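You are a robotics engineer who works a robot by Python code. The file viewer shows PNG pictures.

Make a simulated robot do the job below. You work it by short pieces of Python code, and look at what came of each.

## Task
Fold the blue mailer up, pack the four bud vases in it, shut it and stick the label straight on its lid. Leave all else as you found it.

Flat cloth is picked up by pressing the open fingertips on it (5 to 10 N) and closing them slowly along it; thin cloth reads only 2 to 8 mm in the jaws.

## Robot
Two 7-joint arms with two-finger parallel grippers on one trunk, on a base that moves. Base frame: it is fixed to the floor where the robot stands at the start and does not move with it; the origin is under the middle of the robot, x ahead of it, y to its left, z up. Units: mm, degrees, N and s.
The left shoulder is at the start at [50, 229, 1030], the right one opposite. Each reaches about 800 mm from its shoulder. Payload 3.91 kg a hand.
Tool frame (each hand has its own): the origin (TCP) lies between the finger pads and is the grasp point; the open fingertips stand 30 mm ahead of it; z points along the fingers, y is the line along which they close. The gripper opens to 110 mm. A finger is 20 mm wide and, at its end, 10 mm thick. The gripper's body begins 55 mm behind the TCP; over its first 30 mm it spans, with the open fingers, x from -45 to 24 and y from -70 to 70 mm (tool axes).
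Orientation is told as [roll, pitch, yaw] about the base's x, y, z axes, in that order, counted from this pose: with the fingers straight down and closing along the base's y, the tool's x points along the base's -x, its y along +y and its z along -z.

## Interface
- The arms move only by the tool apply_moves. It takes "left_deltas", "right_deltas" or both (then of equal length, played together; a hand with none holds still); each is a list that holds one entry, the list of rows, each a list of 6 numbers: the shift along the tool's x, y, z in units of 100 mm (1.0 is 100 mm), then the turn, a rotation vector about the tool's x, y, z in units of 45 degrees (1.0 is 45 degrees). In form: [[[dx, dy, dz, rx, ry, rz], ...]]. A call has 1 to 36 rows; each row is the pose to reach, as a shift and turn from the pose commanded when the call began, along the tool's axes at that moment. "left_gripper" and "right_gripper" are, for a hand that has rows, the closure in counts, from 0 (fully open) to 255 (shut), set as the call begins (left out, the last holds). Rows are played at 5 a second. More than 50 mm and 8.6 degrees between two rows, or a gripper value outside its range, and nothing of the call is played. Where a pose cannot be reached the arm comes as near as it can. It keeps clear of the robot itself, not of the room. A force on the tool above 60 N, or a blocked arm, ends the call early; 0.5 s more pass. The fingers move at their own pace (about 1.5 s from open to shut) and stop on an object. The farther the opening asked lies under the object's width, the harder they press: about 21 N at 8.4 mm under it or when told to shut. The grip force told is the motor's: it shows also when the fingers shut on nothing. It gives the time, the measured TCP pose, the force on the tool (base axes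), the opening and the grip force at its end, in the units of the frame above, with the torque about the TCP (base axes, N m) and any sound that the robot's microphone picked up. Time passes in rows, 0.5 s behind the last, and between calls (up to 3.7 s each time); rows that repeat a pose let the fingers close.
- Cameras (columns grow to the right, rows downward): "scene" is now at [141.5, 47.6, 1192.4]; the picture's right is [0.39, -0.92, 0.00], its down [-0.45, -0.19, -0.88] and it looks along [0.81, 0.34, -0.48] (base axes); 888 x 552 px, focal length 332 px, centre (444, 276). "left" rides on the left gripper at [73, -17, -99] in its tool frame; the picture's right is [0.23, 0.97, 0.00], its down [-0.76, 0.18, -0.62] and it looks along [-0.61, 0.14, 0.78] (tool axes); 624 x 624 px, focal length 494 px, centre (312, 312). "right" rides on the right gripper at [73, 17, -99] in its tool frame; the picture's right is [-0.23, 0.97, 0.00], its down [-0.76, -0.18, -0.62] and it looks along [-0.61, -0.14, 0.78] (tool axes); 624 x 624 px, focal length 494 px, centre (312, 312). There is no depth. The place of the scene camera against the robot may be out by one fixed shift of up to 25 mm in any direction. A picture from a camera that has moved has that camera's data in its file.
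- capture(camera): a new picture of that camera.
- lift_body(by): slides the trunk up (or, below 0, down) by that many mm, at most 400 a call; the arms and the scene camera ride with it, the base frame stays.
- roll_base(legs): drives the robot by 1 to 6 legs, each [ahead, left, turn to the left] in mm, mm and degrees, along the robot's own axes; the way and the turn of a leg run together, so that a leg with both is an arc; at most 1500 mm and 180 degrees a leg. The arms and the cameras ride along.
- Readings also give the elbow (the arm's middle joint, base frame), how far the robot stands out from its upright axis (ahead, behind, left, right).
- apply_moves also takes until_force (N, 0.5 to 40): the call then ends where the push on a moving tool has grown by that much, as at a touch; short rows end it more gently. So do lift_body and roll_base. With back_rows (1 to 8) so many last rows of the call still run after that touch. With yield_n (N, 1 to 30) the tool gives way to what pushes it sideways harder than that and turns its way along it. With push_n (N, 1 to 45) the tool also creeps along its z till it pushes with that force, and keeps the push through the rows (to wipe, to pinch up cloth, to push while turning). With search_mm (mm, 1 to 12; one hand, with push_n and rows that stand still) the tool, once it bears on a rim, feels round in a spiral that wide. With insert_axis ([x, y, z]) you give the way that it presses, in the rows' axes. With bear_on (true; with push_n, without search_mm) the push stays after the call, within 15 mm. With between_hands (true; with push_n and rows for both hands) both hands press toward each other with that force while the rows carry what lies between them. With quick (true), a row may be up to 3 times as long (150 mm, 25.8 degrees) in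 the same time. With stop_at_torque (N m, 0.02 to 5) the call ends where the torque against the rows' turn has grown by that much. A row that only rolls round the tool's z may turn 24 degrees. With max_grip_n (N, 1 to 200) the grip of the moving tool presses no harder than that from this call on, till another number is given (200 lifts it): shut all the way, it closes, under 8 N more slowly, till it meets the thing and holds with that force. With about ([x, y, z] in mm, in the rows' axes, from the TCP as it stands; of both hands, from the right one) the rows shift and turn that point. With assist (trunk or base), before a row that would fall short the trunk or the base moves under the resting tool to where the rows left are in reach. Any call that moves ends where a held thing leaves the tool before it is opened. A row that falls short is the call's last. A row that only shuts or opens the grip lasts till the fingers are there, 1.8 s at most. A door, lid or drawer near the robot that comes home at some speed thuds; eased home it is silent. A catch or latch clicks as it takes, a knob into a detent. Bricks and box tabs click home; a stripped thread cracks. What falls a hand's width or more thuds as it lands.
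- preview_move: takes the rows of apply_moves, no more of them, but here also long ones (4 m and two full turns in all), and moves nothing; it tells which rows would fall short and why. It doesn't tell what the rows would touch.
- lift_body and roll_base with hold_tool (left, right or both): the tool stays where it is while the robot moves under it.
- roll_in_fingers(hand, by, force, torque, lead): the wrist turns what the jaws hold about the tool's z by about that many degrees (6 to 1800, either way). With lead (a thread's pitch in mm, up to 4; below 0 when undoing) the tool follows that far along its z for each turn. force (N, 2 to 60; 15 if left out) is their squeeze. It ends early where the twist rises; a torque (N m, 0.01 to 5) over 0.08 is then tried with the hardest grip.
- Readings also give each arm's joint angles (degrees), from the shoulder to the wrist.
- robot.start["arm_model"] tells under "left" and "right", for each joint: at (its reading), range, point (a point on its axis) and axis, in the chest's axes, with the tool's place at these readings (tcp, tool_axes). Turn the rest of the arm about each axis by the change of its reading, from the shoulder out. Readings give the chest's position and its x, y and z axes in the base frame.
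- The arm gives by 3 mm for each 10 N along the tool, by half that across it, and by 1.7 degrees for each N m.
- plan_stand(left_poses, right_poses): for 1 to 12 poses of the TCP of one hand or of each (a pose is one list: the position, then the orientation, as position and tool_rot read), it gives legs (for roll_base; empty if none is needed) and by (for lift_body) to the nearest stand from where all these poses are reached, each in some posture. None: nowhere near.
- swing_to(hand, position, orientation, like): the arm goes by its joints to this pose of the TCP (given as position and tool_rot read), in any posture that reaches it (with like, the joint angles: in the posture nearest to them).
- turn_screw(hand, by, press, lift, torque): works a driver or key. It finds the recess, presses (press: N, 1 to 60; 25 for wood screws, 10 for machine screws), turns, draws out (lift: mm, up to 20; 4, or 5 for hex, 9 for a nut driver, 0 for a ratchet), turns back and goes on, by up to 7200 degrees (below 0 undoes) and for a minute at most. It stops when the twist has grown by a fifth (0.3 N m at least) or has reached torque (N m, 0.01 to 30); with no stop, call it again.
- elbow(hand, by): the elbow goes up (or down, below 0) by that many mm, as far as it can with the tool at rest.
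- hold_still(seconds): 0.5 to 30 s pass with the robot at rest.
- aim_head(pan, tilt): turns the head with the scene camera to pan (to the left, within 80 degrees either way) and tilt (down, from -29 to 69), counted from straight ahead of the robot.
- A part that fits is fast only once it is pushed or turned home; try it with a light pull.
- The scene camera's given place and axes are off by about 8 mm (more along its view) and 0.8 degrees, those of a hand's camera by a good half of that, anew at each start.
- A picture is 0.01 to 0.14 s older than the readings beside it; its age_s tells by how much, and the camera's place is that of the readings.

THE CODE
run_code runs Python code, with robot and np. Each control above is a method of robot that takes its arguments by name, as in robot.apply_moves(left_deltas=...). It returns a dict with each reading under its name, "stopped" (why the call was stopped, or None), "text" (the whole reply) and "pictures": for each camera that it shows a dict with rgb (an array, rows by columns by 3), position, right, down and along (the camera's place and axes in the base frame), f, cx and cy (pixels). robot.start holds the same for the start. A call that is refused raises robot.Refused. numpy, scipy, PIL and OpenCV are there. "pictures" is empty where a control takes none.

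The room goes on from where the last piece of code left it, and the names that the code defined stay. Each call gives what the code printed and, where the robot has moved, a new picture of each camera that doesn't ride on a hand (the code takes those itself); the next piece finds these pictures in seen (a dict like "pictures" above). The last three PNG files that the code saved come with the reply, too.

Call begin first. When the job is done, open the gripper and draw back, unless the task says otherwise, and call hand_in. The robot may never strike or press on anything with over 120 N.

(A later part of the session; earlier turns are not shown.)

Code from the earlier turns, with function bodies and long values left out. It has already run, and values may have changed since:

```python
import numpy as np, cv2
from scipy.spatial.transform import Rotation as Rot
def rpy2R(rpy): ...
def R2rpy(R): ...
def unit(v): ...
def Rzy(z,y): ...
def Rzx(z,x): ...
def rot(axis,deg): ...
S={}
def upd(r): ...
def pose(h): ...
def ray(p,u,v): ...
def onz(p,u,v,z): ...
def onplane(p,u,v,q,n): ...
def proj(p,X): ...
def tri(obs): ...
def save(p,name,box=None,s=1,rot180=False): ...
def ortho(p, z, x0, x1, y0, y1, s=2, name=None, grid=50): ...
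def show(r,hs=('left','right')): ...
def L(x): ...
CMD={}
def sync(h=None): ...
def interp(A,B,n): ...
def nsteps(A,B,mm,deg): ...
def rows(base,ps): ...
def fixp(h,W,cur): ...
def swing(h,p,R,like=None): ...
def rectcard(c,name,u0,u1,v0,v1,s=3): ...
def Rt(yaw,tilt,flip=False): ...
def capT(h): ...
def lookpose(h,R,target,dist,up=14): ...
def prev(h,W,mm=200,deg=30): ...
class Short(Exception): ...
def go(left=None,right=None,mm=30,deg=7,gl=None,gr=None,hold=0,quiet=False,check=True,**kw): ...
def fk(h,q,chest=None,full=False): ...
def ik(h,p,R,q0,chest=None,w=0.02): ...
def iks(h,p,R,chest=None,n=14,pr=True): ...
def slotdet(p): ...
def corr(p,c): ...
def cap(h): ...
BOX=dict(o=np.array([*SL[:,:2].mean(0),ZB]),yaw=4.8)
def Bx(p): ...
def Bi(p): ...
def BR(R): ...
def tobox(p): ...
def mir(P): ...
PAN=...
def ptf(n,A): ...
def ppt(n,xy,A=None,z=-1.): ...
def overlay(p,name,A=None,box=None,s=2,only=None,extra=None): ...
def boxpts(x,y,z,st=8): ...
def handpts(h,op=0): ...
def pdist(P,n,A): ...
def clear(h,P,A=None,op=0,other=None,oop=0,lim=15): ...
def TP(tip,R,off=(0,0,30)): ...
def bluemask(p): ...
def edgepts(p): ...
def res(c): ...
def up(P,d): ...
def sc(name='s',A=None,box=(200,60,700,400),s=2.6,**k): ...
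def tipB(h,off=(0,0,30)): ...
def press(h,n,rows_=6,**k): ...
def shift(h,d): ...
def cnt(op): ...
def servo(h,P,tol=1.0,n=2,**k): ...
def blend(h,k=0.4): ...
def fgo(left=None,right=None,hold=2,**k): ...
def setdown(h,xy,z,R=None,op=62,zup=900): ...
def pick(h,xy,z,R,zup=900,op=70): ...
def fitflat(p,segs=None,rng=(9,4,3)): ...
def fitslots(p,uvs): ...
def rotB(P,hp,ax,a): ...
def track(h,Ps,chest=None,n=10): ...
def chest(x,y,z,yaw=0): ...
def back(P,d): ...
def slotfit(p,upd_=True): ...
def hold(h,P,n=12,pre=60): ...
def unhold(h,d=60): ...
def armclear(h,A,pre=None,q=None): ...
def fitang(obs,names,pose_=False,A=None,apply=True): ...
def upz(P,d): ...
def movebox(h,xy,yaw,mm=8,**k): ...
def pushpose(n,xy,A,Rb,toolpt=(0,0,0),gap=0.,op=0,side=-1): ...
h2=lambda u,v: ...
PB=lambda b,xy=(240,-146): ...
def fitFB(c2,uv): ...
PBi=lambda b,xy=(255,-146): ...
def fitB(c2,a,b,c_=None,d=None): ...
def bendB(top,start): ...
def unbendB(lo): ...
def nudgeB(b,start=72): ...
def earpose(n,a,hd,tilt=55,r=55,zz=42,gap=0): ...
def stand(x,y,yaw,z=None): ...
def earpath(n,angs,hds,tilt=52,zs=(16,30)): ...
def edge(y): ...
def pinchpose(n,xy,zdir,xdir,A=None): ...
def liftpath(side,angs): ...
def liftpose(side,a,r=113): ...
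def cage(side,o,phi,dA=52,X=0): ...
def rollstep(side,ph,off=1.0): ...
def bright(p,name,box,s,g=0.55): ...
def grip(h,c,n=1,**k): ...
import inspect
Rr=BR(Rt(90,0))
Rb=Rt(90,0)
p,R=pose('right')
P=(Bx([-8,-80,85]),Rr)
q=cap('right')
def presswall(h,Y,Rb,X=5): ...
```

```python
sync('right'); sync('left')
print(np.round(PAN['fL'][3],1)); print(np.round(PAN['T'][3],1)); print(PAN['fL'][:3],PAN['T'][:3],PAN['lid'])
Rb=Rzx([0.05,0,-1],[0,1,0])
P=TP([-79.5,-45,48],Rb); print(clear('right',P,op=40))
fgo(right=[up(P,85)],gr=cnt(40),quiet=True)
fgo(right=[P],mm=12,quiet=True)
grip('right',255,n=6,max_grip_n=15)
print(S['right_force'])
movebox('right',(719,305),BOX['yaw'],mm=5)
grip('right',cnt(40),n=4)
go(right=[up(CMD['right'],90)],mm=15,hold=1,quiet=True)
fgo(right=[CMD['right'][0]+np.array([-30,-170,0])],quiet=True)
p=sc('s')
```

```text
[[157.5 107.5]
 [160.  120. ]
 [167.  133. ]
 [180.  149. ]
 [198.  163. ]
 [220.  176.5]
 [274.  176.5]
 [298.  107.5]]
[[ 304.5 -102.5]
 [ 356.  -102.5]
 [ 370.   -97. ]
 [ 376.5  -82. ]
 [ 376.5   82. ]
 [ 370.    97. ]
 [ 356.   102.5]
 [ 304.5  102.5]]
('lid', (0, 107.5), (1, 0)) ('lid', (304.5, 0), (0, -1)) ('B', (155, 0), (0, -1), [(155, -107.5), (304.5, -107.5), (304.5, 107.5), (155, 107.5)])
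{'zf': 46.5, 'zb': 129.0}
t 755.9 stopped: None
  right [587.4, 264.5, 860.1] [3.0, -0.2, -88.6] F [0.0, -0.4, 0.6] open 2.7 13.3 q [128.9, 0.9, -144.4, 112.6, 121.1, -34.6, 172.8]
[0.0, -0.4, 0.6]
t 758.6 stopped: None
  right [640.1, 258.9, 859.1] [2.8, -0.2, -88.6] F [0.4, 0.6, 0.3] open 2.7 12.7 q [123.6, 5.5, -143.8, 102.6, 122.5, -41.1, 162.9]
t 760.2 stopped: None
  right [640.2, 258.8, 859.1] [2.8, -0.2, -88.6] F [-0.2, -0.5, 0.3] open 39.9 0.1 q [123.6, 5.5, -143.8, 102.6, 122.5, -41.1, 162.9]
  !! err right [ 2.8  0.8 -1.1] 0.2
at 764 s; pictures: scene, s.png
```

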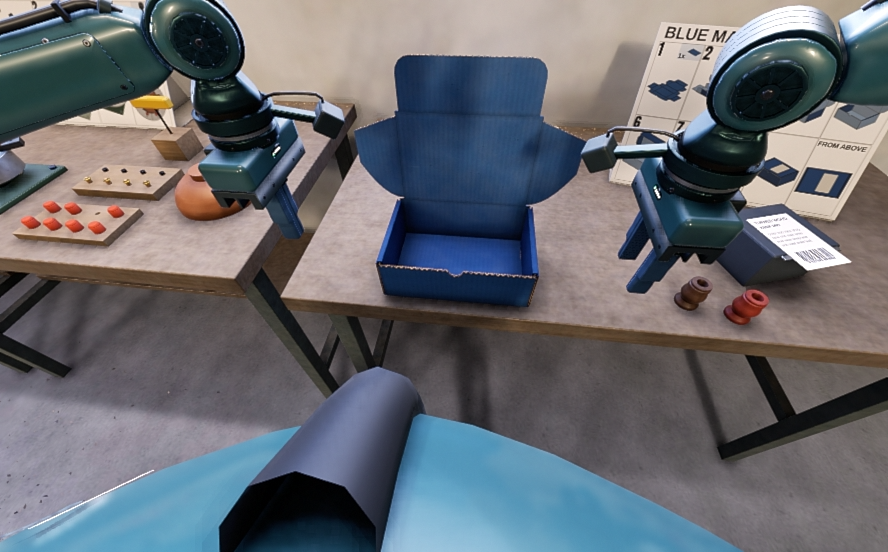

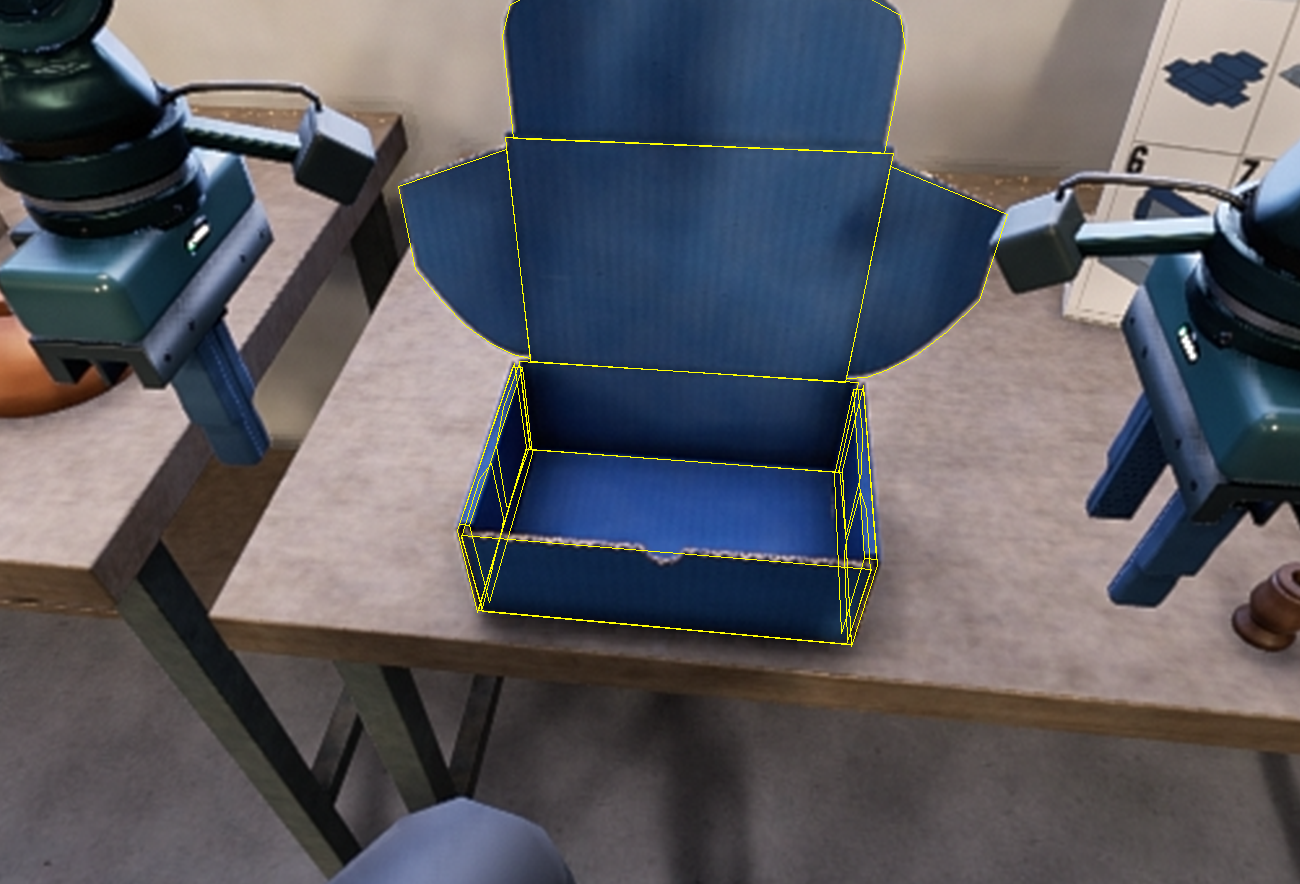

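```python
Rv=Rt(90,0)
fgo(right=[(np.array([679.1,-64.1,930]),Rv)],gr=cnt(70),quiet=True)
q=cap('right')
import PIL.Image, PIL.ImageDraw
def marks(q,name,pts,s=1.5):
    im=PIL.Image.fromarray(q['rgb']).resize((int(q['rgb'].shape[1]*s),int(q['rgb'].shape[0]*s)),PIL.Image.BICUBIC); d=PIL.ImageDraw.Draw(im)
    for (x,y) in pts:
        for z,r in ((828,13),(780,15)):
            c=[np.array(proj(q,np.array([x+r*np.cos(a),y+r*np.sin(a),z]))).ravel()[:2]*s for a in np.linspace(0,2*np.pi,25)]
            d.line([tuple(k) for k in c],fill=(0,255,0))
    im.save(name+'.png')
marks(q,'r',[(679.1,-64.1),(672.6,-135.7)])
```

```text
at 766 s; pictures: scene, r.png
```

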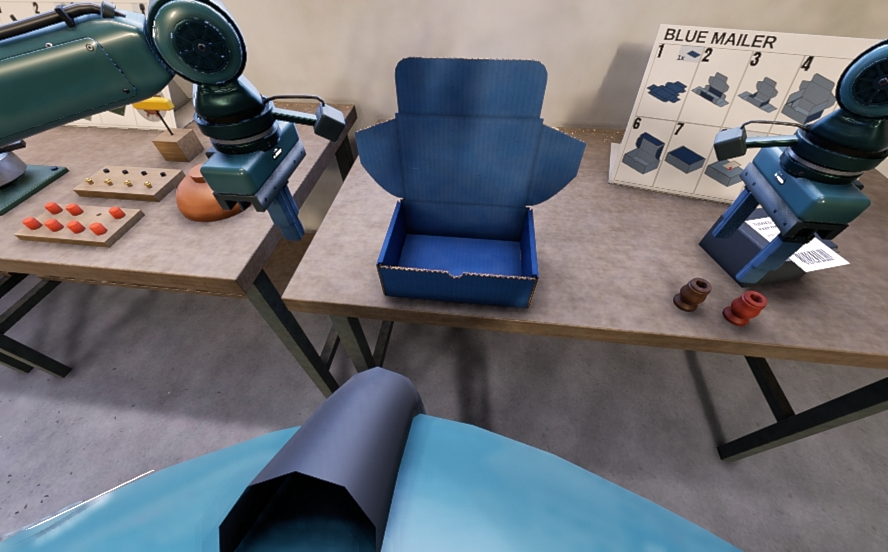

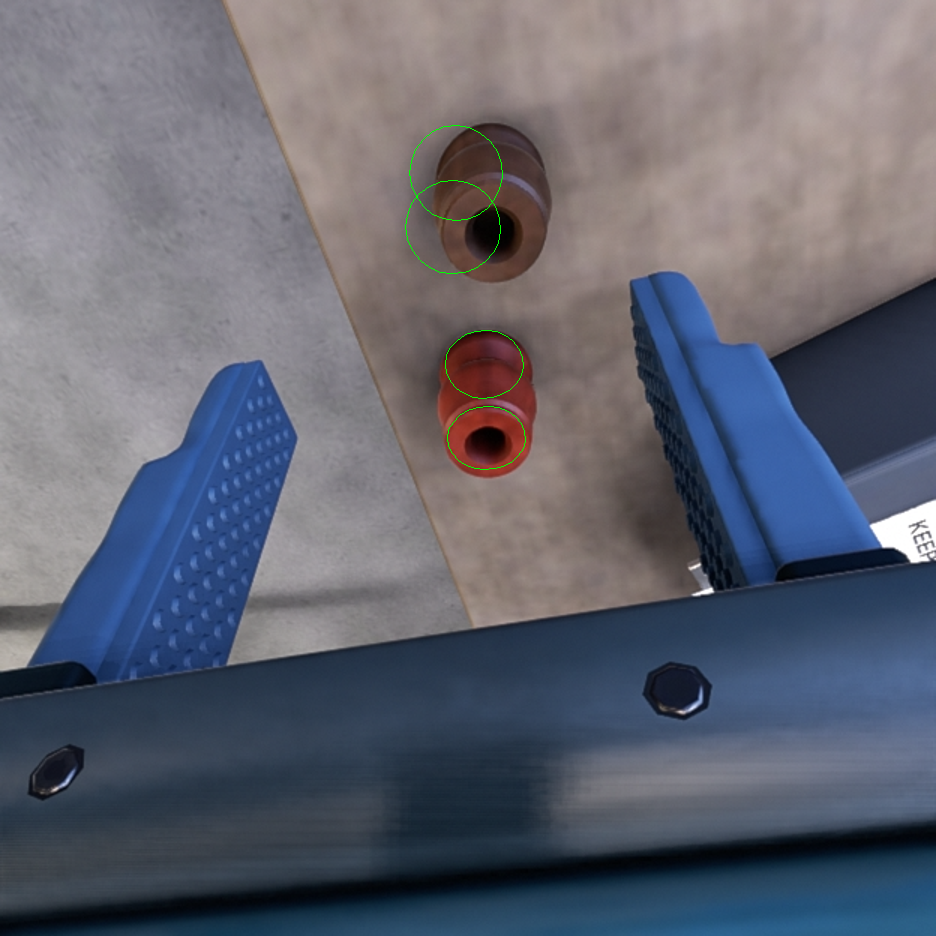

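```python
vb=onz(q,493/1.5,233/1.5,828); vr=onz(q,487/1.5,442/1.5,828); print(vb,vr)
pick('right',vb[:2],822,Rv,zup=930)
Rpl=BR(Rt(180,0))
tg=Bx([20,48,0])
print(clear('right',(np.array([tg[0],tg[1],822]),Rpl),op=60), clear('right',(np.array([tg[0],tg[1],930]),Rpl),op=35))
fgo(right=[(np.array([690,60,930]),Rpl),(np.array([700,tg[1],930]),Rpl)])
q=cap('right'); overlay(q,'r',s=1.5)
```

```text
[689.5 -67.7 828. ] [ 672.5 -136.9  828. ]
t 768.1 stopped: None
  right [689.8, -68.2, 821.1] [0.2, 0.0, -90.1] F [0.0, 0.3, -0.3] open 69.6 0.1 q [99.7, 68.3, -120.5, 96.9, 90.9, -68.1, 125.7]
t 770.6 stopped: None
  right [689.8, -68.2, 821.2] [-0.3, -0.2, -90.1] F [0.3, 0.2, -0.2] open 33.8 10.1 q [99.6, 68.1, -120.4, 96.6, 91.2, -68.5, 125.5]
t 771.1 stopped: None
  right [689.8, -68.2, 821.2] [-0.3, -0.2, -90.1] F [-0.4, -0.4, 0.3] open 33.8 10.3 q [99.6, 68.1, -120.4, 96.6, 91.2, -68.5, 125.5]
t 772.8 stopped: None
  right [689.1, -68.2, 930.0] [-0.3, -0.2, -90.1] F [0.4, 0.1, -0.9] open 33.8 9.9 q [113.8, 70.9, -116.8, 99.5, 96.9, -84.9, 124.8]
{'BODY:lid': 14.6, 'zf': 10.5, 'zb': 96.0} {'zf': 118.5, 'zb': 204.0}
t 778.2 stopped: None
  right [697.8, 353.2, 931.1] [0.1, 0.1, 1.3] F [0.2, -0.7, -0.2] open 33.8 9.7 q [101.4, 5.8, -104.6, 71.6, 105.2, -81.0, 69.9]
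at 778 s; pictures: scene, r.png
```

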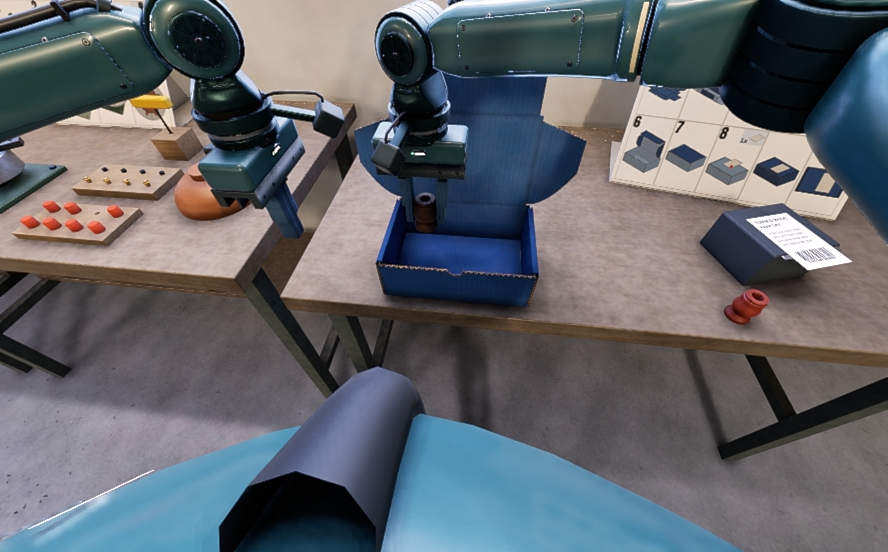

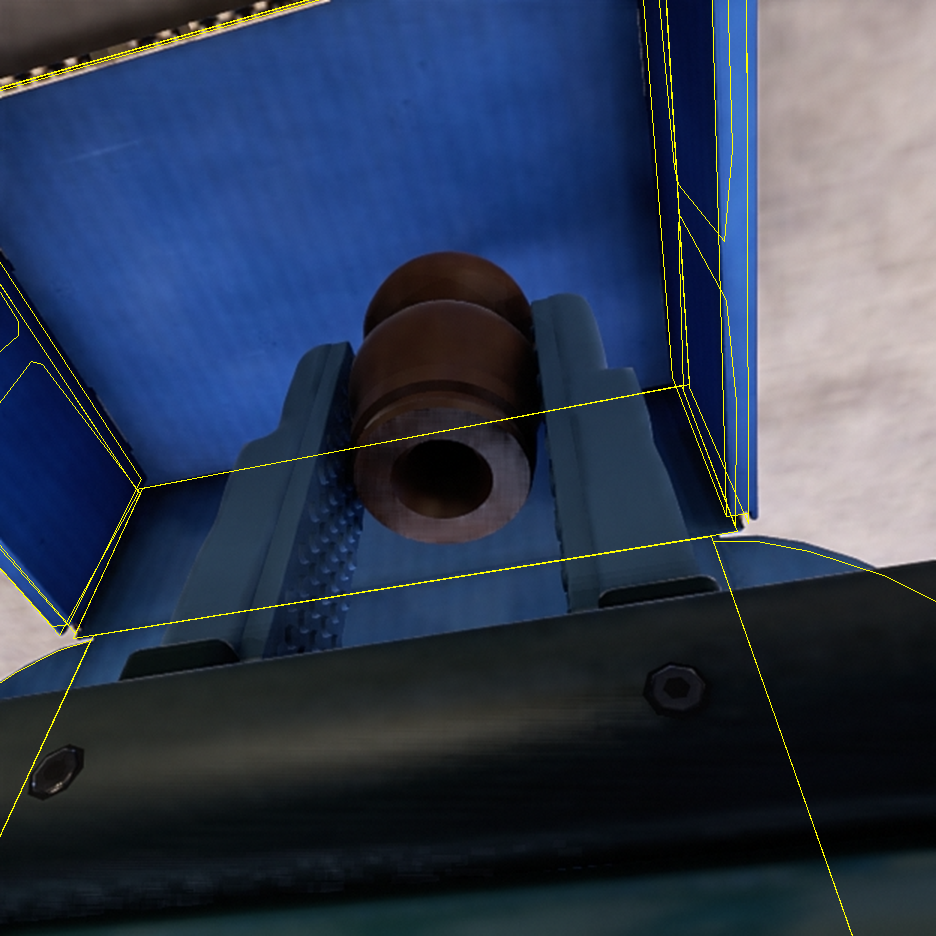

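```python
tg=Bx([15,48,0])
setdown('right',tg[:2],824,Rpl,op=56,zup=930)
fgo(right=[(np.array([690,60,930]),Rpl),(np.array([*vr[:2],930]),Rv)],gr=cnt(70),quiet=True)
pick('right',vr[:2],822,Rv,zup=930)
tg=Bx([15,-48,0])
fgo(right=[(np.array([690,60,930]),Rpl),(np.array([700,tg[1],930]),Rpl)],quiet=True)
q=cap('right'); overlay(q,'r',s=1.5)
```

```text
>> ["stopped in row 8 (right hand): the force on the tool changed by as much as was asked; the commanded pose now lies on the row's line, as far along as the tool got"]
t 782.0 stopped: stopped in row 8 (right hand): the force on the tool changed by as much as was asked; the commanded pose now lies on the row's line, as far along as the tool got
  right [733.0, 354.7, 826.6] [0.0, 0.0, 1.5] F [-0.4, 0.0, 0.0] open 33.8 10.3 q [90.4, 0.7, -111.1, 57.7, 102.0, -72.5, 61.8]
t 782.5 stopped: None
  right [733.0, 354.6, 826.6] [0.0, 0.0, 1.5] F [0.8, 0.3, -0.1] open 55.7 0.1 q [90.4, 0.7, -111.1, 57.7, 102.0, -72.5, 61.8]
  !! err right [ 1.8 -1.3 -2.2] 0.1
t 792.3 stopped: None
  right [671.9, -136.5, 820.8] [-0.1, -0.1, -89.8] F [0.2, -0.9, -0.1] open 69.9 0.0 q [99.8, 77.3, -119.6, 94.6, 90.5, -70.0, 114.7]
t 794.8 stopped: None
  right [671.9, -136.5, 820.8] [-0.1, -0.1, -89.8] F [-0.5, 0.2, -0.1] open 34.0 10.2 q [99.8, 77.3, -119.6, 94.7, 90.5, -70.0, 114.7]
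t 795.3 stopped: None
  right [671.9, -136.5, 820.8] [-0.1, -0.1, -89.8] F [0.0, -0.3, -0.3] open 34.0 10.3 q [99.8, 77.3, -119.6, 94.7, 90.5, -70.0, 114.7]
t 797.0 stopped: None
  right [672.1, -136.9, 931.0] [-0.1, -0.1, -89.8] F [0.0, 0.4, -0.7] open 34.0 10.3 q [109.1, 80.6, -109.8, 97.5, 92.9, -88.8, 114.4]
at 802 s; pictures: scene, r.png
```

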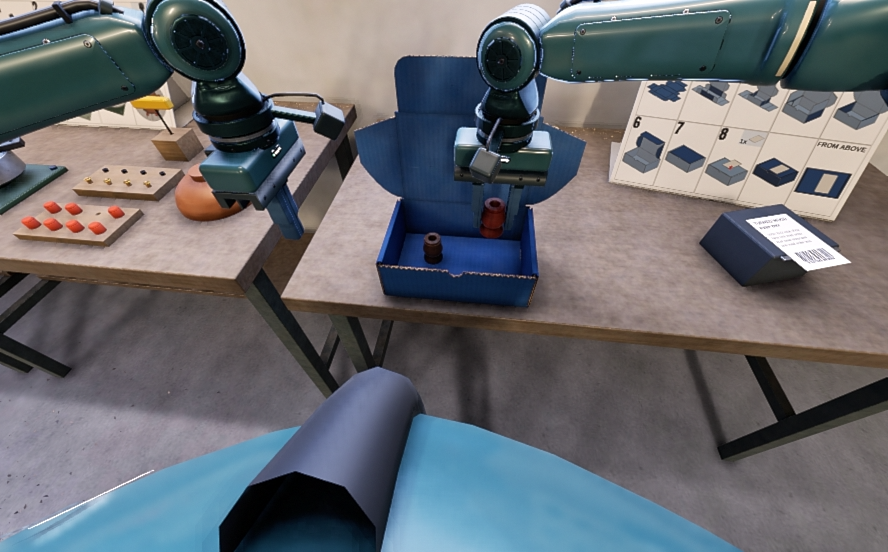

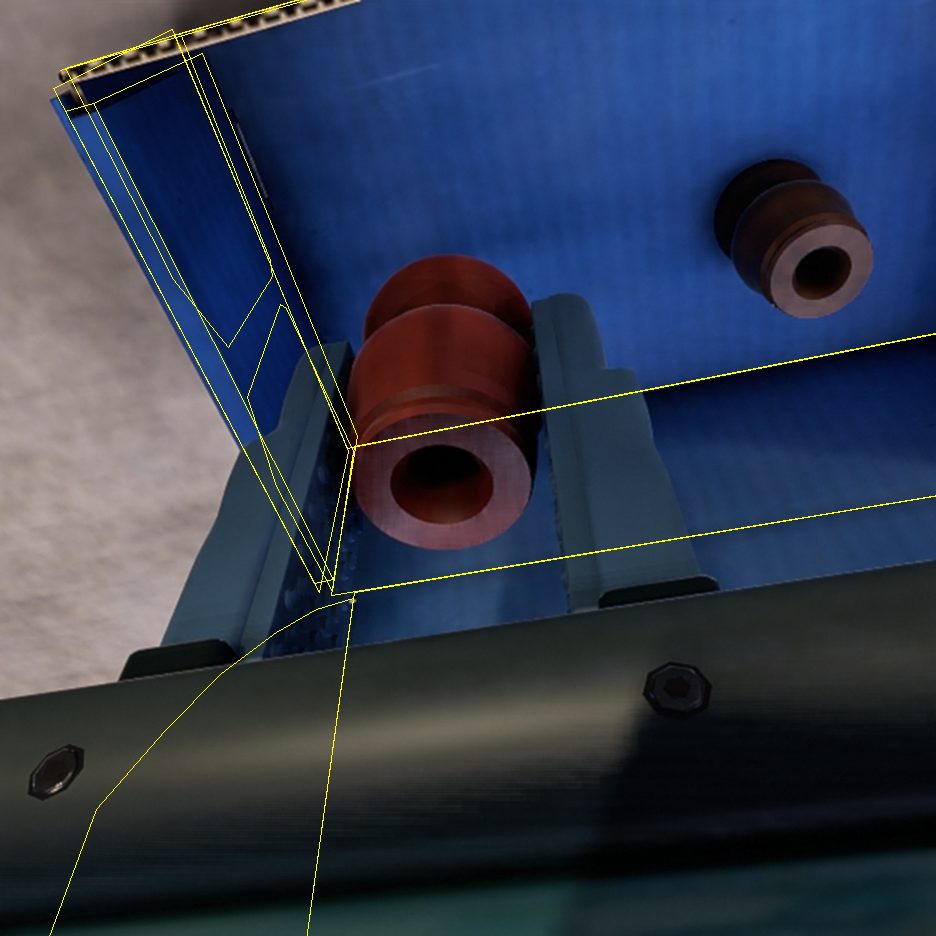

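```python
setdown('right',tg[:2],824,Rpl,op=56,zup=930)
fgo(right=[(np.array([640,60,950]),Rpl)],quiet=True)
def rpy(R):
    R0=np.diag([-1,1,-1.]); return list(Rot.from_matrix(R@R0.T).as_euler('xyz',degrees=True))
print(rpy(pose('right')[1]),S['right_tool_rot'])
for tilt in (0,30,45,60,75):
  for hd in (0,20):
    R=Rt(hd,tilt)
    r=robot.plan_stand(right_poses=[[1165,120,815]+rpy(R),[1105,85,815]+rpy(R),[1105,85,900]+rpy(R)])
    print(tilt,hd,{k:v for k,v in r.items() if k in('legs','by')},r['text'][:200])
print(S['stands out'])
```

```text
>> ["stopped in row 9 (right hand): the force on the tool changed by as much as was asked; the commanded pose now lies on the row's line, as far along as the tool got"]
t 805.7 stopped: stopped in row 9 (right hand): the force on the tool changed by as much as was asked; the commanded pose now lies on the row's line, as far along as the tool got
  right [736.1, 257.1, 824.4] [0.4, -0.1, 1.6] F [0.2, -0.1, 0.1] open 34.0 9.9 q [92.3, 18.1, -111.4, 75.0, 98.0, -70.4, 61.6]
t 806.4 stopped: None
  right [736.1, 257.0, 824.4] [0.3, 0.0, 1.5] F [-0.1, -0.1, 0.6] open 55.9 0.2 q [92.3, 18.2, -111.4, 75.0, 98.0, -70.4, 61.6]
[np.float64(-0.19999999999999998), np.float64(-0.09999999999999377), np.float64(1.6000000000000003)] [-0.2, -0.1, 1.6]
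0 0 {'legs': [[150.0, -225.0, 0.0], [0.0, 0.0, 60.0]], 'by': -100.0} legs: [[150.0, -225.0, 0.0], [0.0, 0.0, 60.0]]
by: -100.0
0 20 {'legs': [[150.0, -225.0, 0.0], [0.0, 0.0, 60.0]], 'by': -100.0} legs: [[150.0, -225.0, 0.0], [0.0, 0.0, 60.0]]
by: -100.0
30 0 {'legs': [[225.0, -75.0, 0.0], [0.0, 0.0, 15.0]], 'by': -100.0} legs: [[225.0, -75.0, 0.0], [0.0, 0.0, 15.0]]
by: -100.0
30 20 {'legs': [[225.0, -75.0, 0.0], [0.0, 0.0, 15.0]], 'by': -100.0} legs: [[225.0, -75.0, 0.0], [0.0, 0.0, 15.0]]
by: -100.0
45 0 {'legs': [[225.0, -75.0, 0.0], [0.0, 0.0, 15.0]], 'by': 0.0} legs: [[225.0, -75.0, 0.0], [0.0, 0.0, 15.0]]
by: 0.0
45 20 {'legs': [[225.0, 0.0, 0.0], [0.0, 0.0, 15.0]], 'by': -100.0} legs: [[225.0, 0.0, 0.0], [0.0, 0.0, 15.0]]
by: -100.0
60 0 {'legs': [[225.0, 0.0, 0.0], [0.0, 0.0, 15.0]], 'by': 0.0} legs: [[225.0, 0.0, 0.0], [0.0, 0.0, 15.0]]
by: 0.0
60 20 {'legs': [[225.0, -75.0, 0.0], [0.0, 0.0, 15.0]], 'by': 0.0} legs: [[225.0, -75.0, 0.0], [0.0, 0.0, 15.0]]
by: 0.0
75 0 {'legs': [[225.0, 0.0, 0.0]], 'by': -200.0} legs: [[225.0, 0.0, 0.0]]
by: -200.0
75 20 {'legs': [[225.0, 0.0, 0.0]], 'by': -200.0} legs: [[225.0, 0.0, 0.0]]
by: -200.0
[503.0, 295.0, 499.0, 559.0]
at 811 s; pictures: scene
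```

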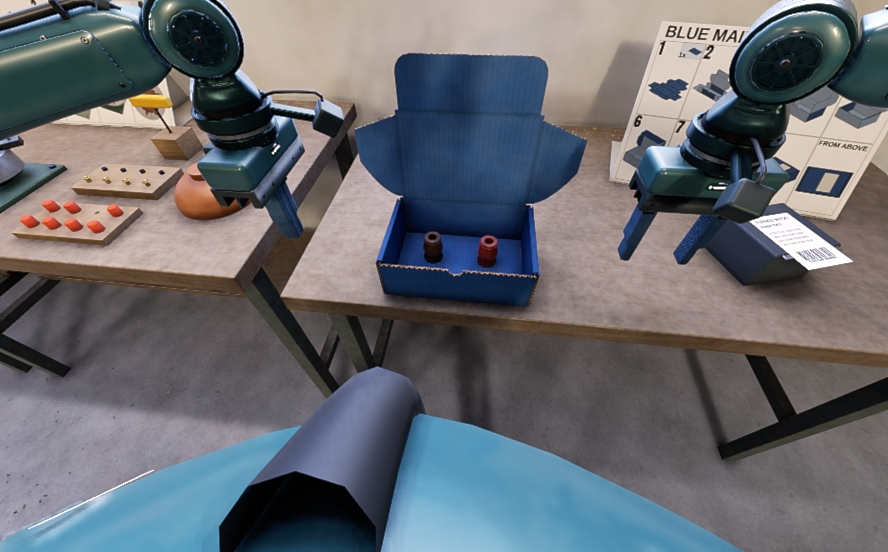

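```python
Rk=Rt(-50,0)
r=fgo(right=[(np.array([540,-60,930]),Rt(90,0)),(np.array([520,-120,930]),Rt(0,0)),(np.array([500,-120,930]),Rt(-70,-20))])
q=cap('right'); save(q,'r',s=1.5); print(q['position'],q['along'],S['stands out'])
qk=q
```

```text
Traceback (most recent call last):
  File "code113", line 2, in <module>
    r=fgo(right=[(np.array([540,-60,930]),Rt(90,0)),(np.array([520,-120,930]),Rt(0,0)),(np.array([500,-120,930]),Rt(-70,-20))])
  File "code31", line 6, in fgo
    r=go(left=left,right=right,hold=hold,**k)
  File "code13", line 19, in go
    if 'short' in t or 'out of reach' in t: raise Short(t)
                                            ^^^^^^^^^^^^^^
Short: right hand would fall short: row 1, 2, 3, 4, 5, 6, 7, 8, 9, 10, 11, 12, 13, 14, 15, 16 (row 1: joint 2, 7 at its end (1 is at the shoulder); short by 1.0 mm and 3.0 degrees; another posture of the arm reaches the last pose; with assist the robot looks for a place from which the rows are in reach)
at 818 s; pictures: scene
```

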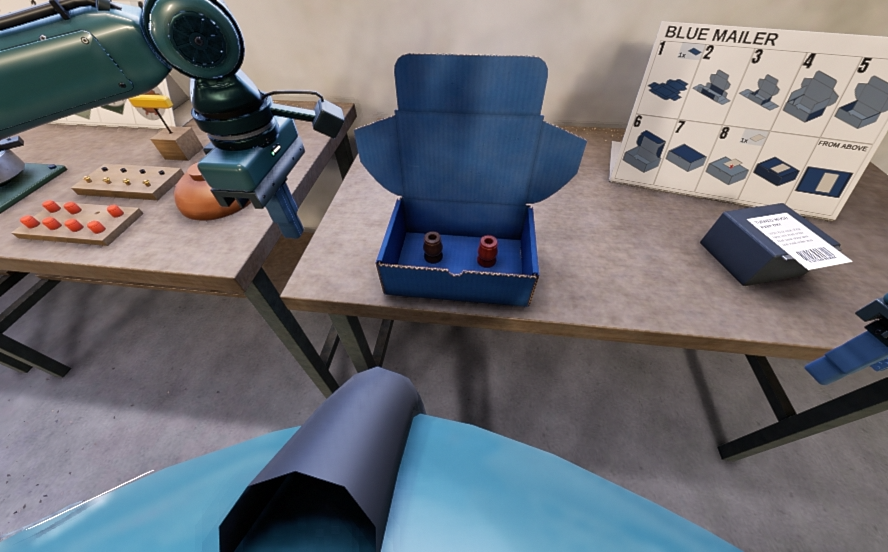

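```python
sync('right'); print(pose('right'),S['right_joint angles'])
# camera should look toward (+y,-x, down)
for R in (Rt(-10,0),):
    pass
q=cap('right'); save(q,'r',s=1.5); print(q['position'],q['along'],S['stands out'])
```

```text
(array([ 523.7, -105.9,  930.3]), array([[ 0.9,  0.4, -0. ],
       [ 0.4, -0.9, -0. ],
       [-0. ,  0. , -1. ]])) [-2.8, 145.6, -32.4, 131.7, 130.6, -36.4, 172.2]
[ 597.   -99.1 1027.6] [-0.6 -0.1 -0.8] [502.0, 295.0, 499.0, 483.0]
at 818 s; pictures: r.png
```

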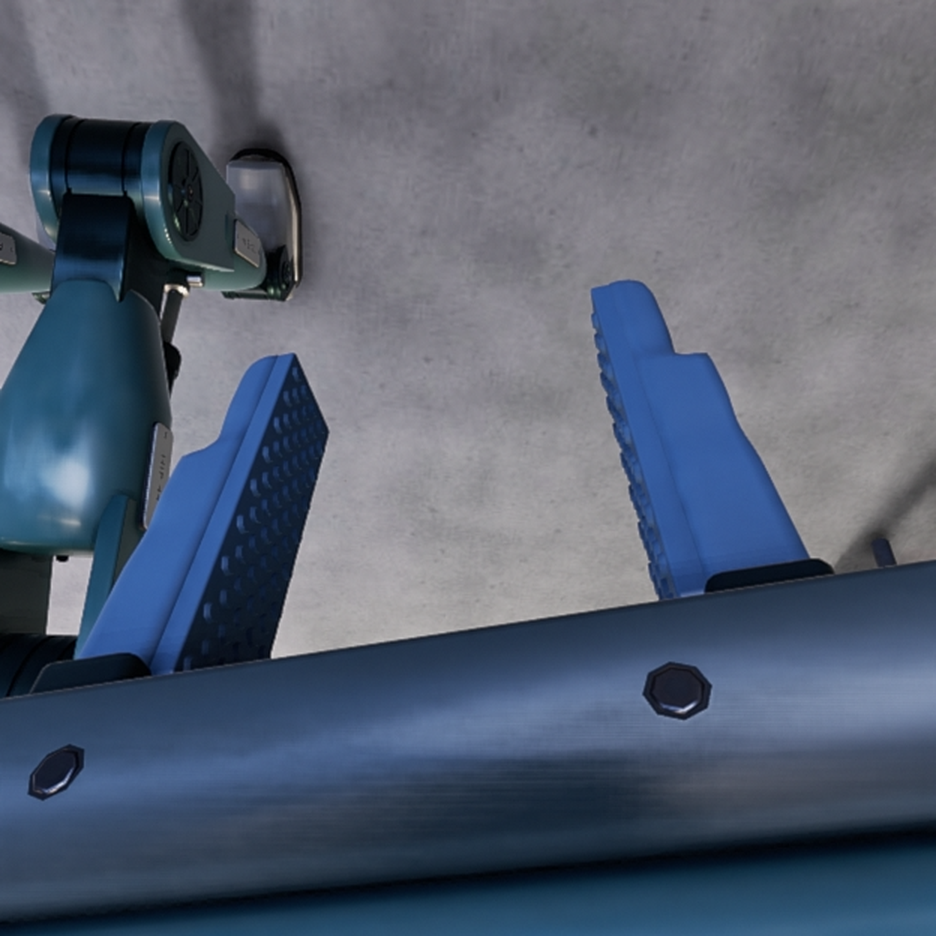

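```python
def ray(p,u,v):
    d=np.array(p['along'])+np.array(p['right'])*(u-p['cx'])/p['f']+np.array(p['down'])*(v-p['cy'])/p['f']; return np.array(p['position']),d/np.linalg.norm(d)
x0,y0,h0=S['robot x, y, heading']; Q=rot([0,0,1],h0)
for nm,(u,v) in dict(knee=(185,190),kneefront=(170,122),thigh=(160,470),hip=(110,600),toe=(265,150)).items():
    o,d=ray(q,u/1.5,v/1.5); o=Q.T@(o-np.array([x0,y0,0])); d=Q.T@d
    print(nm,[np.round(o+d*(yy-o[1])/d[1]) for yy in (-140,-170,-200,-230)], np.round(o+d*(0-o[2])/d[2]))
print(robot.start['text'][:1500])
```

```text
knee [array([ 117., -140.,  313.]), array([ 142., -170.,  391.]), array([ 166., -200.,  469.]), array([ 191., -230.,  547.])] [ 19. -20.   0.]
kneefront [array([ 176., -140.,  308.]), array([ 194., -170.,  387.]), array([ 212., -200.,  465.]), array([ 230., -230.,  544.])] [105. -22.   0.]
thigh [array([ -53., -140.,  526.]), array([ -10., -170.,  580.]), array([  33., -200.,  635.]), array([  76., -230.,  690.])] [-468.  148.    0.]
hip [array([ -74., -140.,  656.]), array([ -28., -170.,  696.]), array([  17., -200.,  737.]), array([  62., -230.,  778.])] [-807.  345.    0.]
toe [array([  70., -140.,    5.]), array([ 100., -170.,  116.]), array([ 129., -200.,  228.]), array([ 159., -230.,  340.])] [  69. -139.    0.]
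clock: 0.0
left_position: [360.9, 396.6, 1010.3]
left_tool_rot: [0.0, 0.0, -0.1]
left_force: [-0.3, -0.7, 0.4]
left_ft_torque: [0.05, 0.02, 0.01]
left_opening: 110.3
left_grasp_force: 0.0
left_joint angles: [-5.8, 115.2, 20.7, 107.6, 118.2, -94.9, 24.8]
left_elbow: [82.6, 508.9, 1165.4]
right_position: [416.4, 17.0, 928.5]
right_tool_rot: [0.0, 0.0, 0.0]
right_force: [0.3, -0.4, 1.1]
right_ft_torque: [-0.03, 0.03, 0.03]
right_opening: 109.8
right_grasp_force: 0.0
right_joint angles: [88.2, 10.0, -71.9, 92.9, -90.9, 107.8, -97.6]
right_elbow: [359.0, -263.1, 1024.6]
trunk travel left (down, up): [-250.0, 253.0]
robot x, y, heading: [-2.1, 0.9, 0.1]
stands out: [461.0, 295.0, 578.0, 324.0]
chest position: [-0.4, 0.2, 1029.8]
chest axes: [[1.0, 0.0, 0.0], [0.0, 1.0, 0.0], [0.0, 0.0, 1.0]]
head pan, tilt: [23.0, 28.9]
at 818 s; pictures: none, as the robot has not moved
```

```python
def RW(v,R=None):
    x0,y0,h0=S['robot x, y, heading']; Q=rot([0,0,1],h0); p=Q@np.array(v,float)+np.array([x0,y0,0])
    return p if R is None else (p,Q@R)
sync('left')
print(prev('left',[RW([250,380,1020],Rt(-90,0))]))
fgo(left=[(CMD['left'][0]+np.array([-60,20,60]),CMD['left'][1]),RW([250,380,1020],Rt(-90,0))])
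fgo(right=[(np.array([520,-60,1000]),Rt(90,0))])
P=RW([320,-230,1030],Rt(0,20,True))
fgo(right=[P])
print(S['left_elbow'],S['right_elbow'],S['stands out'])
```

```text
every row is in reach
{'stopped': None, 'text': 'every row is in reach', 'every row is in reach': '', 'pictures': {}}
t 820.5 stopped: None
  left [392.5, 673.9, 1020.7] [-0.2, -0.1, 98.1] F [0.4, 0.3, -0.3] open 0.0 16.2 q [97.1, 99.5, -71.2, 135.5, 108.0, -108.6, 128.6]
t 822.9 stopped: None
  right [520.5, -58.5, 999.3] [0.2, 0.1, -89.9] F [-0.6, -0.2, -0.2] open 55.9 0.0 q [18.2, 129.4, -18.5, 134.4, 120.8, -67.7, 123.3]
t 826.4 stopped: None
  right [547.8, 81.7, 1031.9] [0.2, -20.0, 8.2] F [-0.9, -0.9, 0.8] open 55.9 0.0 q [-6.0, 128.5, 26.4, 143.5, 108.2, -60.0, 66.2]
[141.3, 800.7, 1110.6] [354.9, -184.0, 1303.9] [341.0, 295.0, 602.0, 535.0]
at 826 s; pictures: scene
```

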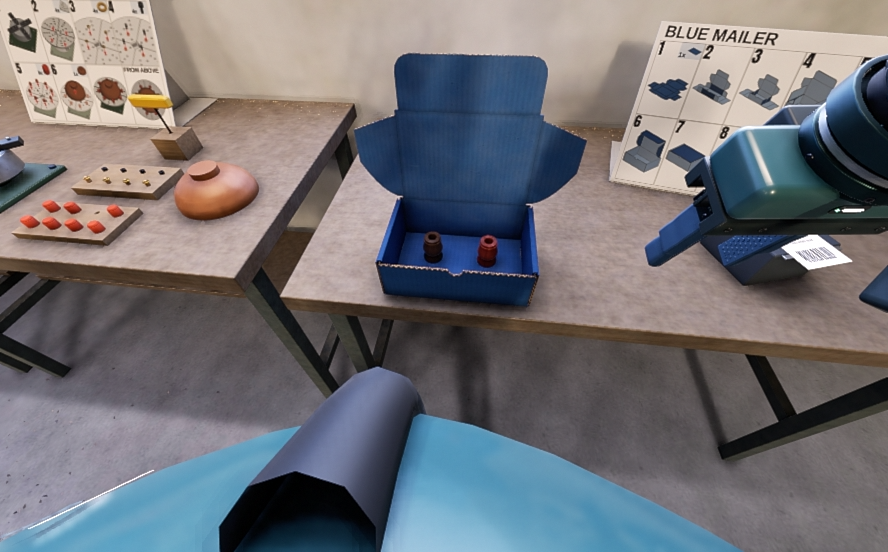

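```python
stand(330,110,15)
p1=cap('scene'); save(p1,'s',box=(300,20,700,260),s=3.4)
```

```text
stand [328.0, 113.4, 15.1] [331.3, 113.7, 1106.2] [ 473.5  541.7 1019.7] [ 699.   -28.8 1031.7]
at 829 s; pictures: scene, s.png
```

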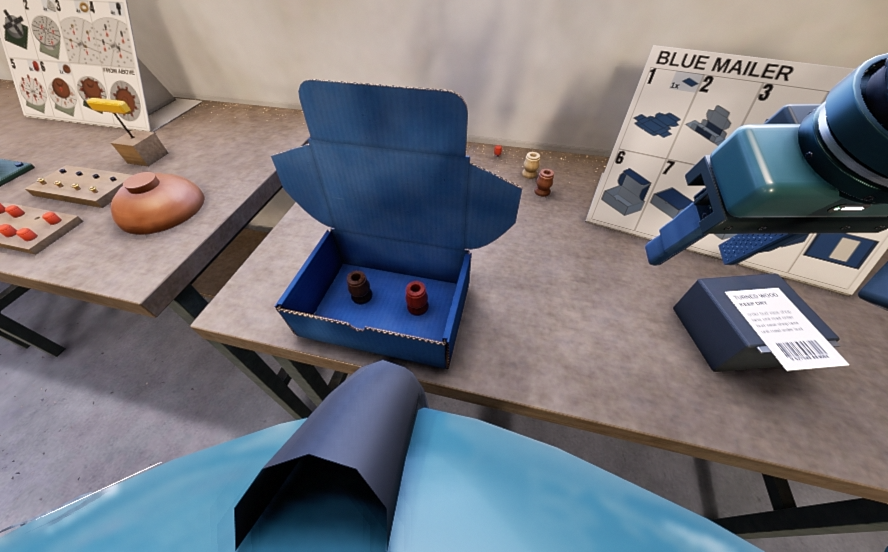

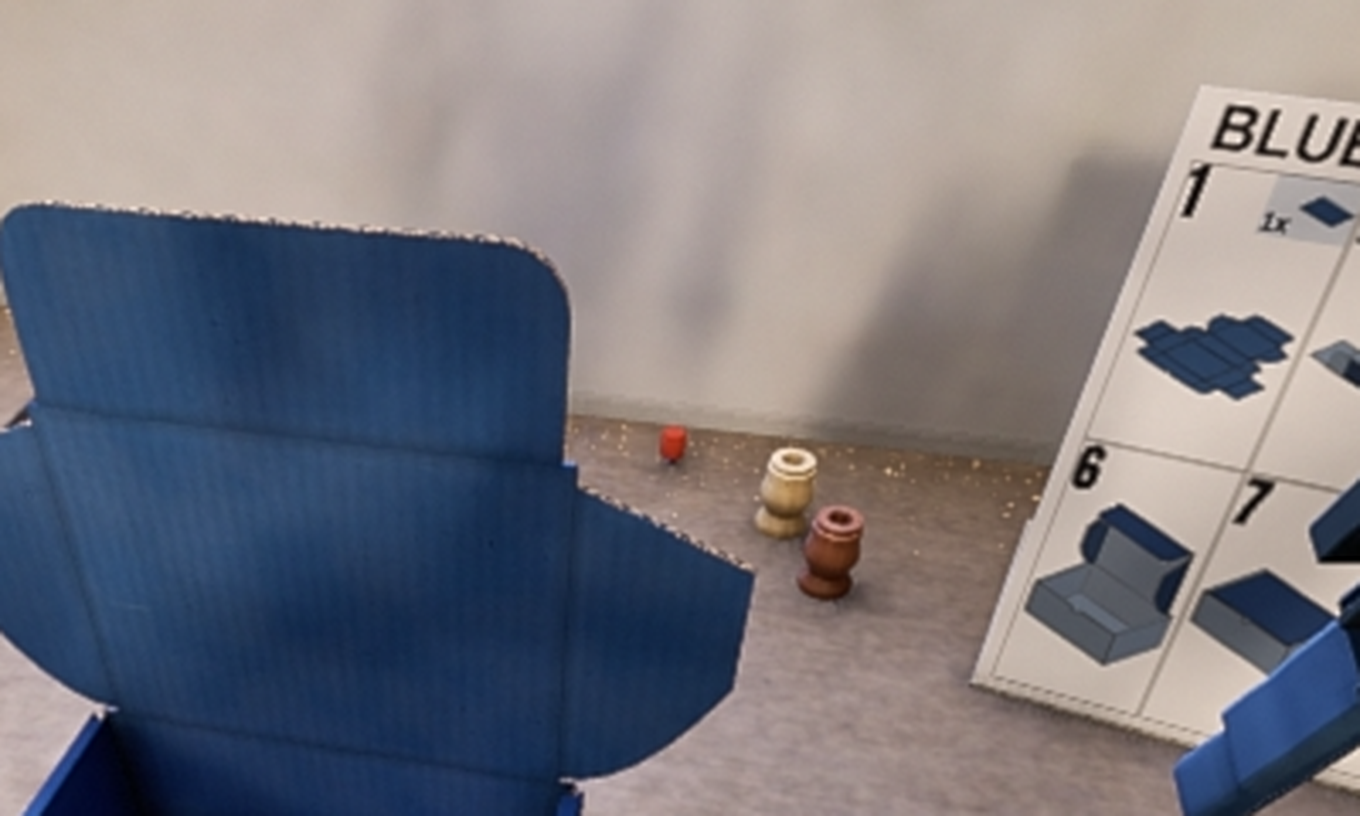

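```python
f=lambda u,v:(300+u/3.4,20+v/3.4)
v3=onz(p1,*f(840,518),828); v4=onz(p1,*f(793,459),828); print(v3,v4, onz(p1,*f(826,585),783), onz(p1,*f(782,524),783))
print('card bl',onz(p1,*f(972,684),780),'top',onz(p1,*f(672,462),780))
# card top-left from this and the earlier scene picture
print(tri([(p1,*f(1202,87)),(p,661,21)]))
overlay(p1,'s',box=(240,60,600,400),s=3)
m=robot.start['arm_model']['right']; print(m)
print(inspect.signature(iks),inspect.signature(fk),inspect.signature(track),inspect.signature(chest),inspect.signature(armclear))
```

```text
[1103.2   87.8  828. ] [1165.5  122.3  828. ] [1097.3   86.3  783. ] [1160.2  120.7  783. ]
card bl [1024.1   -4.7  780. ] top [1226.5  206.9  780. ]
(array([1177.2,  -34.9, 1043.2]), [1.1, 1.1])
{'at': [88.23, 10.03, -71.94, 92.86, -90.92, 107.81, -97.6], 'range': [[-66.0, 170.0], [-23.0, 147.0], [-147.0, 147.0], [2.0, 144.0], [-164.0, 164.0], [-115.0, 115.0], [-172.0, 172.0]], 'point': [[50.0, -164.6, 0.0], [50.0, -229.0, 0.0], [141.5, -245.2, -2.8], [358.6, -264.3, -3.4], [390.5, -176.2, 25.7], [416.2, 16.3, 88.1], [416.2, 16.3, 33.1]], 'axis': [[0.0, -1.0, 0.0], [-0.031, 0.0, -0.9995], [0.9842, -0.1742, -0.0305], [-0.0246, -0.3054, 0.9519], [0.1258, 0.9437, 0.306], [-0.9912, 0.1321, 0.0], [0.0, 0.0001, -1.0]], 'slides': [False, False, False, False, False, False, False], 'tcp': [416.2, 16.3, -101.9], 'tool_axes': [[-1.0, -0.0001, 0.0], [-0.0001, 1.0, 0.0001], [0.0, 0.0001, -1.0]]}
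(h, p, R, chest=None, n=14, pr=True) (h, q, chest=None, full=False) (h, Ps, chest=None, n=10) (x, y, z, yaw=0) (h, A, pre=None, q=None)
at 829 s; pictures: s.png
```

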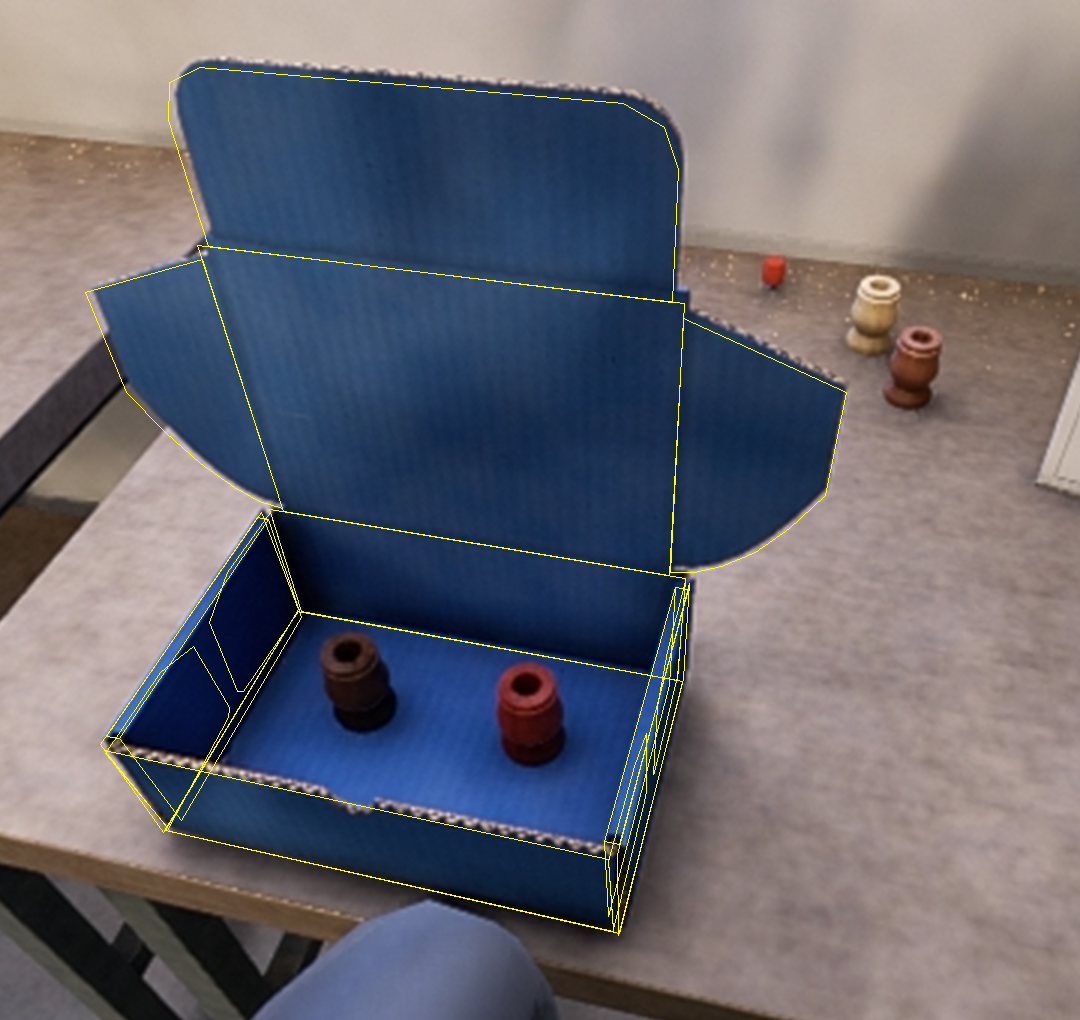

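```python
fgo(right=[RW([280,-330,1060],Rt(0,30,True))],quiet=True)
stand(392,168,25)
Rg=Rt(-12,30,True)
for xy in ((1102,87),(1164,122)):
    for z in (822,930):
        iks('right',np.array([*xy,z]),Rg,n=6)
print(S['right_joint angles'])
```

```text
Traceback (most recent call last):
  File "code119", line 1, in <module>
    fgo(right=[RW([280,-330,1060],Rt(0,30,True))],quiet=True)
    ~~~^^^^^^^^^^^^^^^^^^^^^^^^^^^^^^^^^^^^^^^^^^^^^^^^^^^^^^
  File "code31", line 6, in fgo
    r=go(left=left,right=right,hold=hold,**k)
  File "code13", line 19, in go
    if 'short' in t or 'out of reach' in t: raise Short(t)
                                            ^^^^^^^^^^^^^^
Short: right hand would fall short: row 1, 2, 3, 4, 5, 6 (row 1: joint 4 at its end (1 is at the shoulder); short by 19.0 mm and 2.0 degrees; the last pose is in reach with the trunk moved by -50.0 mm; with assist the robot looks for a place from which the rows are in reach)
at 829 s; pictures: scene
```

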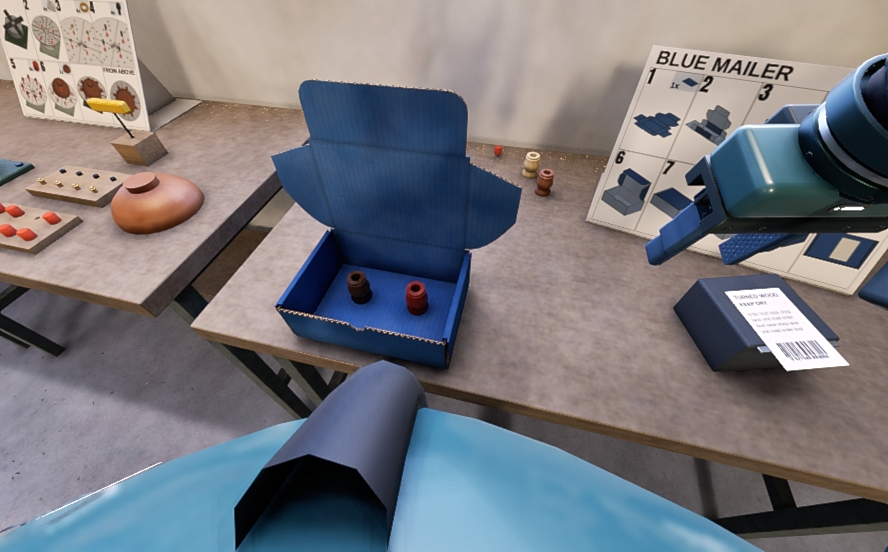

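```python
fgo(right=[RW([370,-350,1010],Rt(0,20,True))],quiet=True)
stand(392,168,25)
Rg=Rt(-12,30,True)
for xy in ((1102,87),(1164,122)):
    for z in (822,930):
        iks('right',np.array([*xy,z]),Rg,n=6)
print(S['right_joint angles'],S['right_elbow'])
```

```text
stand [393.9, 169.6, 25.0] [395.3, 168.5, 1105.5] [ 462.8  613.8 1020.3] [ 873.7    6.2 1009.4]
   right [  81.   47.  -98.   77. -123.   65. -102.] margin 41 elbow [ 828. -119. 1068.]
   right [ 50.  40. -45.  77.  31. -82.  60.] margin 33 elbow [ 796. -104.  957.]
   right [ 99. -21. 129.  77.  83.  29. 160.] margin 2 elbow [ 764.  191. 1139.]
   right [ 100.   49. -108.   81. -111.   71. -105.] margin 39 elbow [ 826. -128. 1138.]
   right [  54.   35.  -29.   81.   26. -100.   49.] margin 15 elbow [808. -77. 967.]
   right [113. -22. 129.  81.  69.  36. 166.] margin 1 elbow [ 743.  190. 1209.]
   right [  82.   32.  -99.   50. -115.   60. -114.] margin 48 elbow [ 844.  -40. 1062.]
   right [ 59.  25. -40.  50.  24. -75.  49.] margin 40 elbow [817. -19. 971.]
   right [  95.   35. -103.   56. -108.   69. -117.] margin 44 elbow [ 845.  -54. 1123.]
   right [ 70.  29. -46.  56.  32. -87.  49.] margin 28 elbow [ 836.  -32. 1023.]
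[6.4, 109.3, 2.4, 130.6, 97.2, -69.1, 41.9] [665.6, -281.3, 1209.8]
at 833 s; pictures: scene
```

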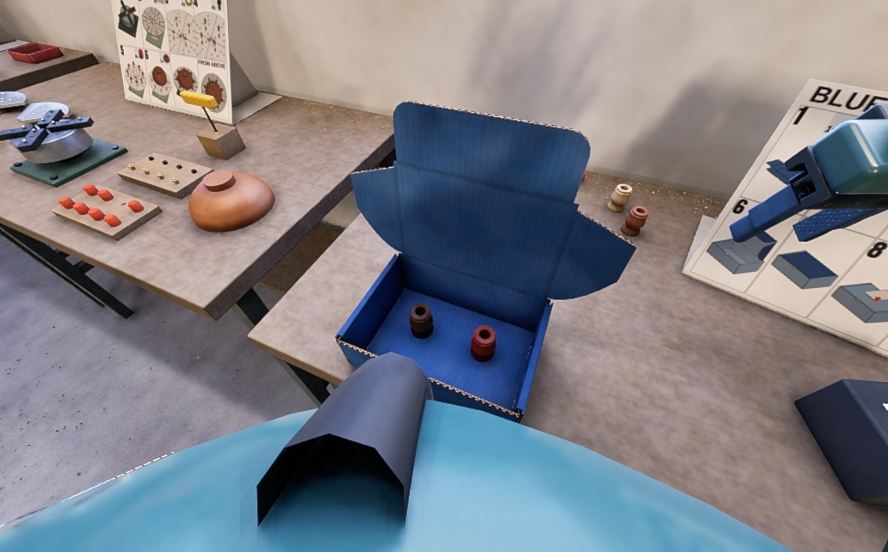

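```python
Rg3=Rt(-15,15,True)
fgo(right=[(np.array([960,55,990]),Rt(5,18,True)),(np.array([1078,95,925]),Rg3)],gr=cnt(66))
print(S['right_elbow'])
q=cap('right'); marks(q,'r',[(1102,87),(1164,122)])
```

```text
t 835.0 stopped: None
  right [1077.8, 96.5, 924.6] [0.0, -14.9, -15.1] F [1.6, 0.6, 0.1] open 65.8 0.1 q [-59.2, 146.2, 33.0, 74.1, 113.6, -57.6, 65.3]
[816.8, -69.7, 1224.8]
at 835 s; pictures: scene, r.png
```

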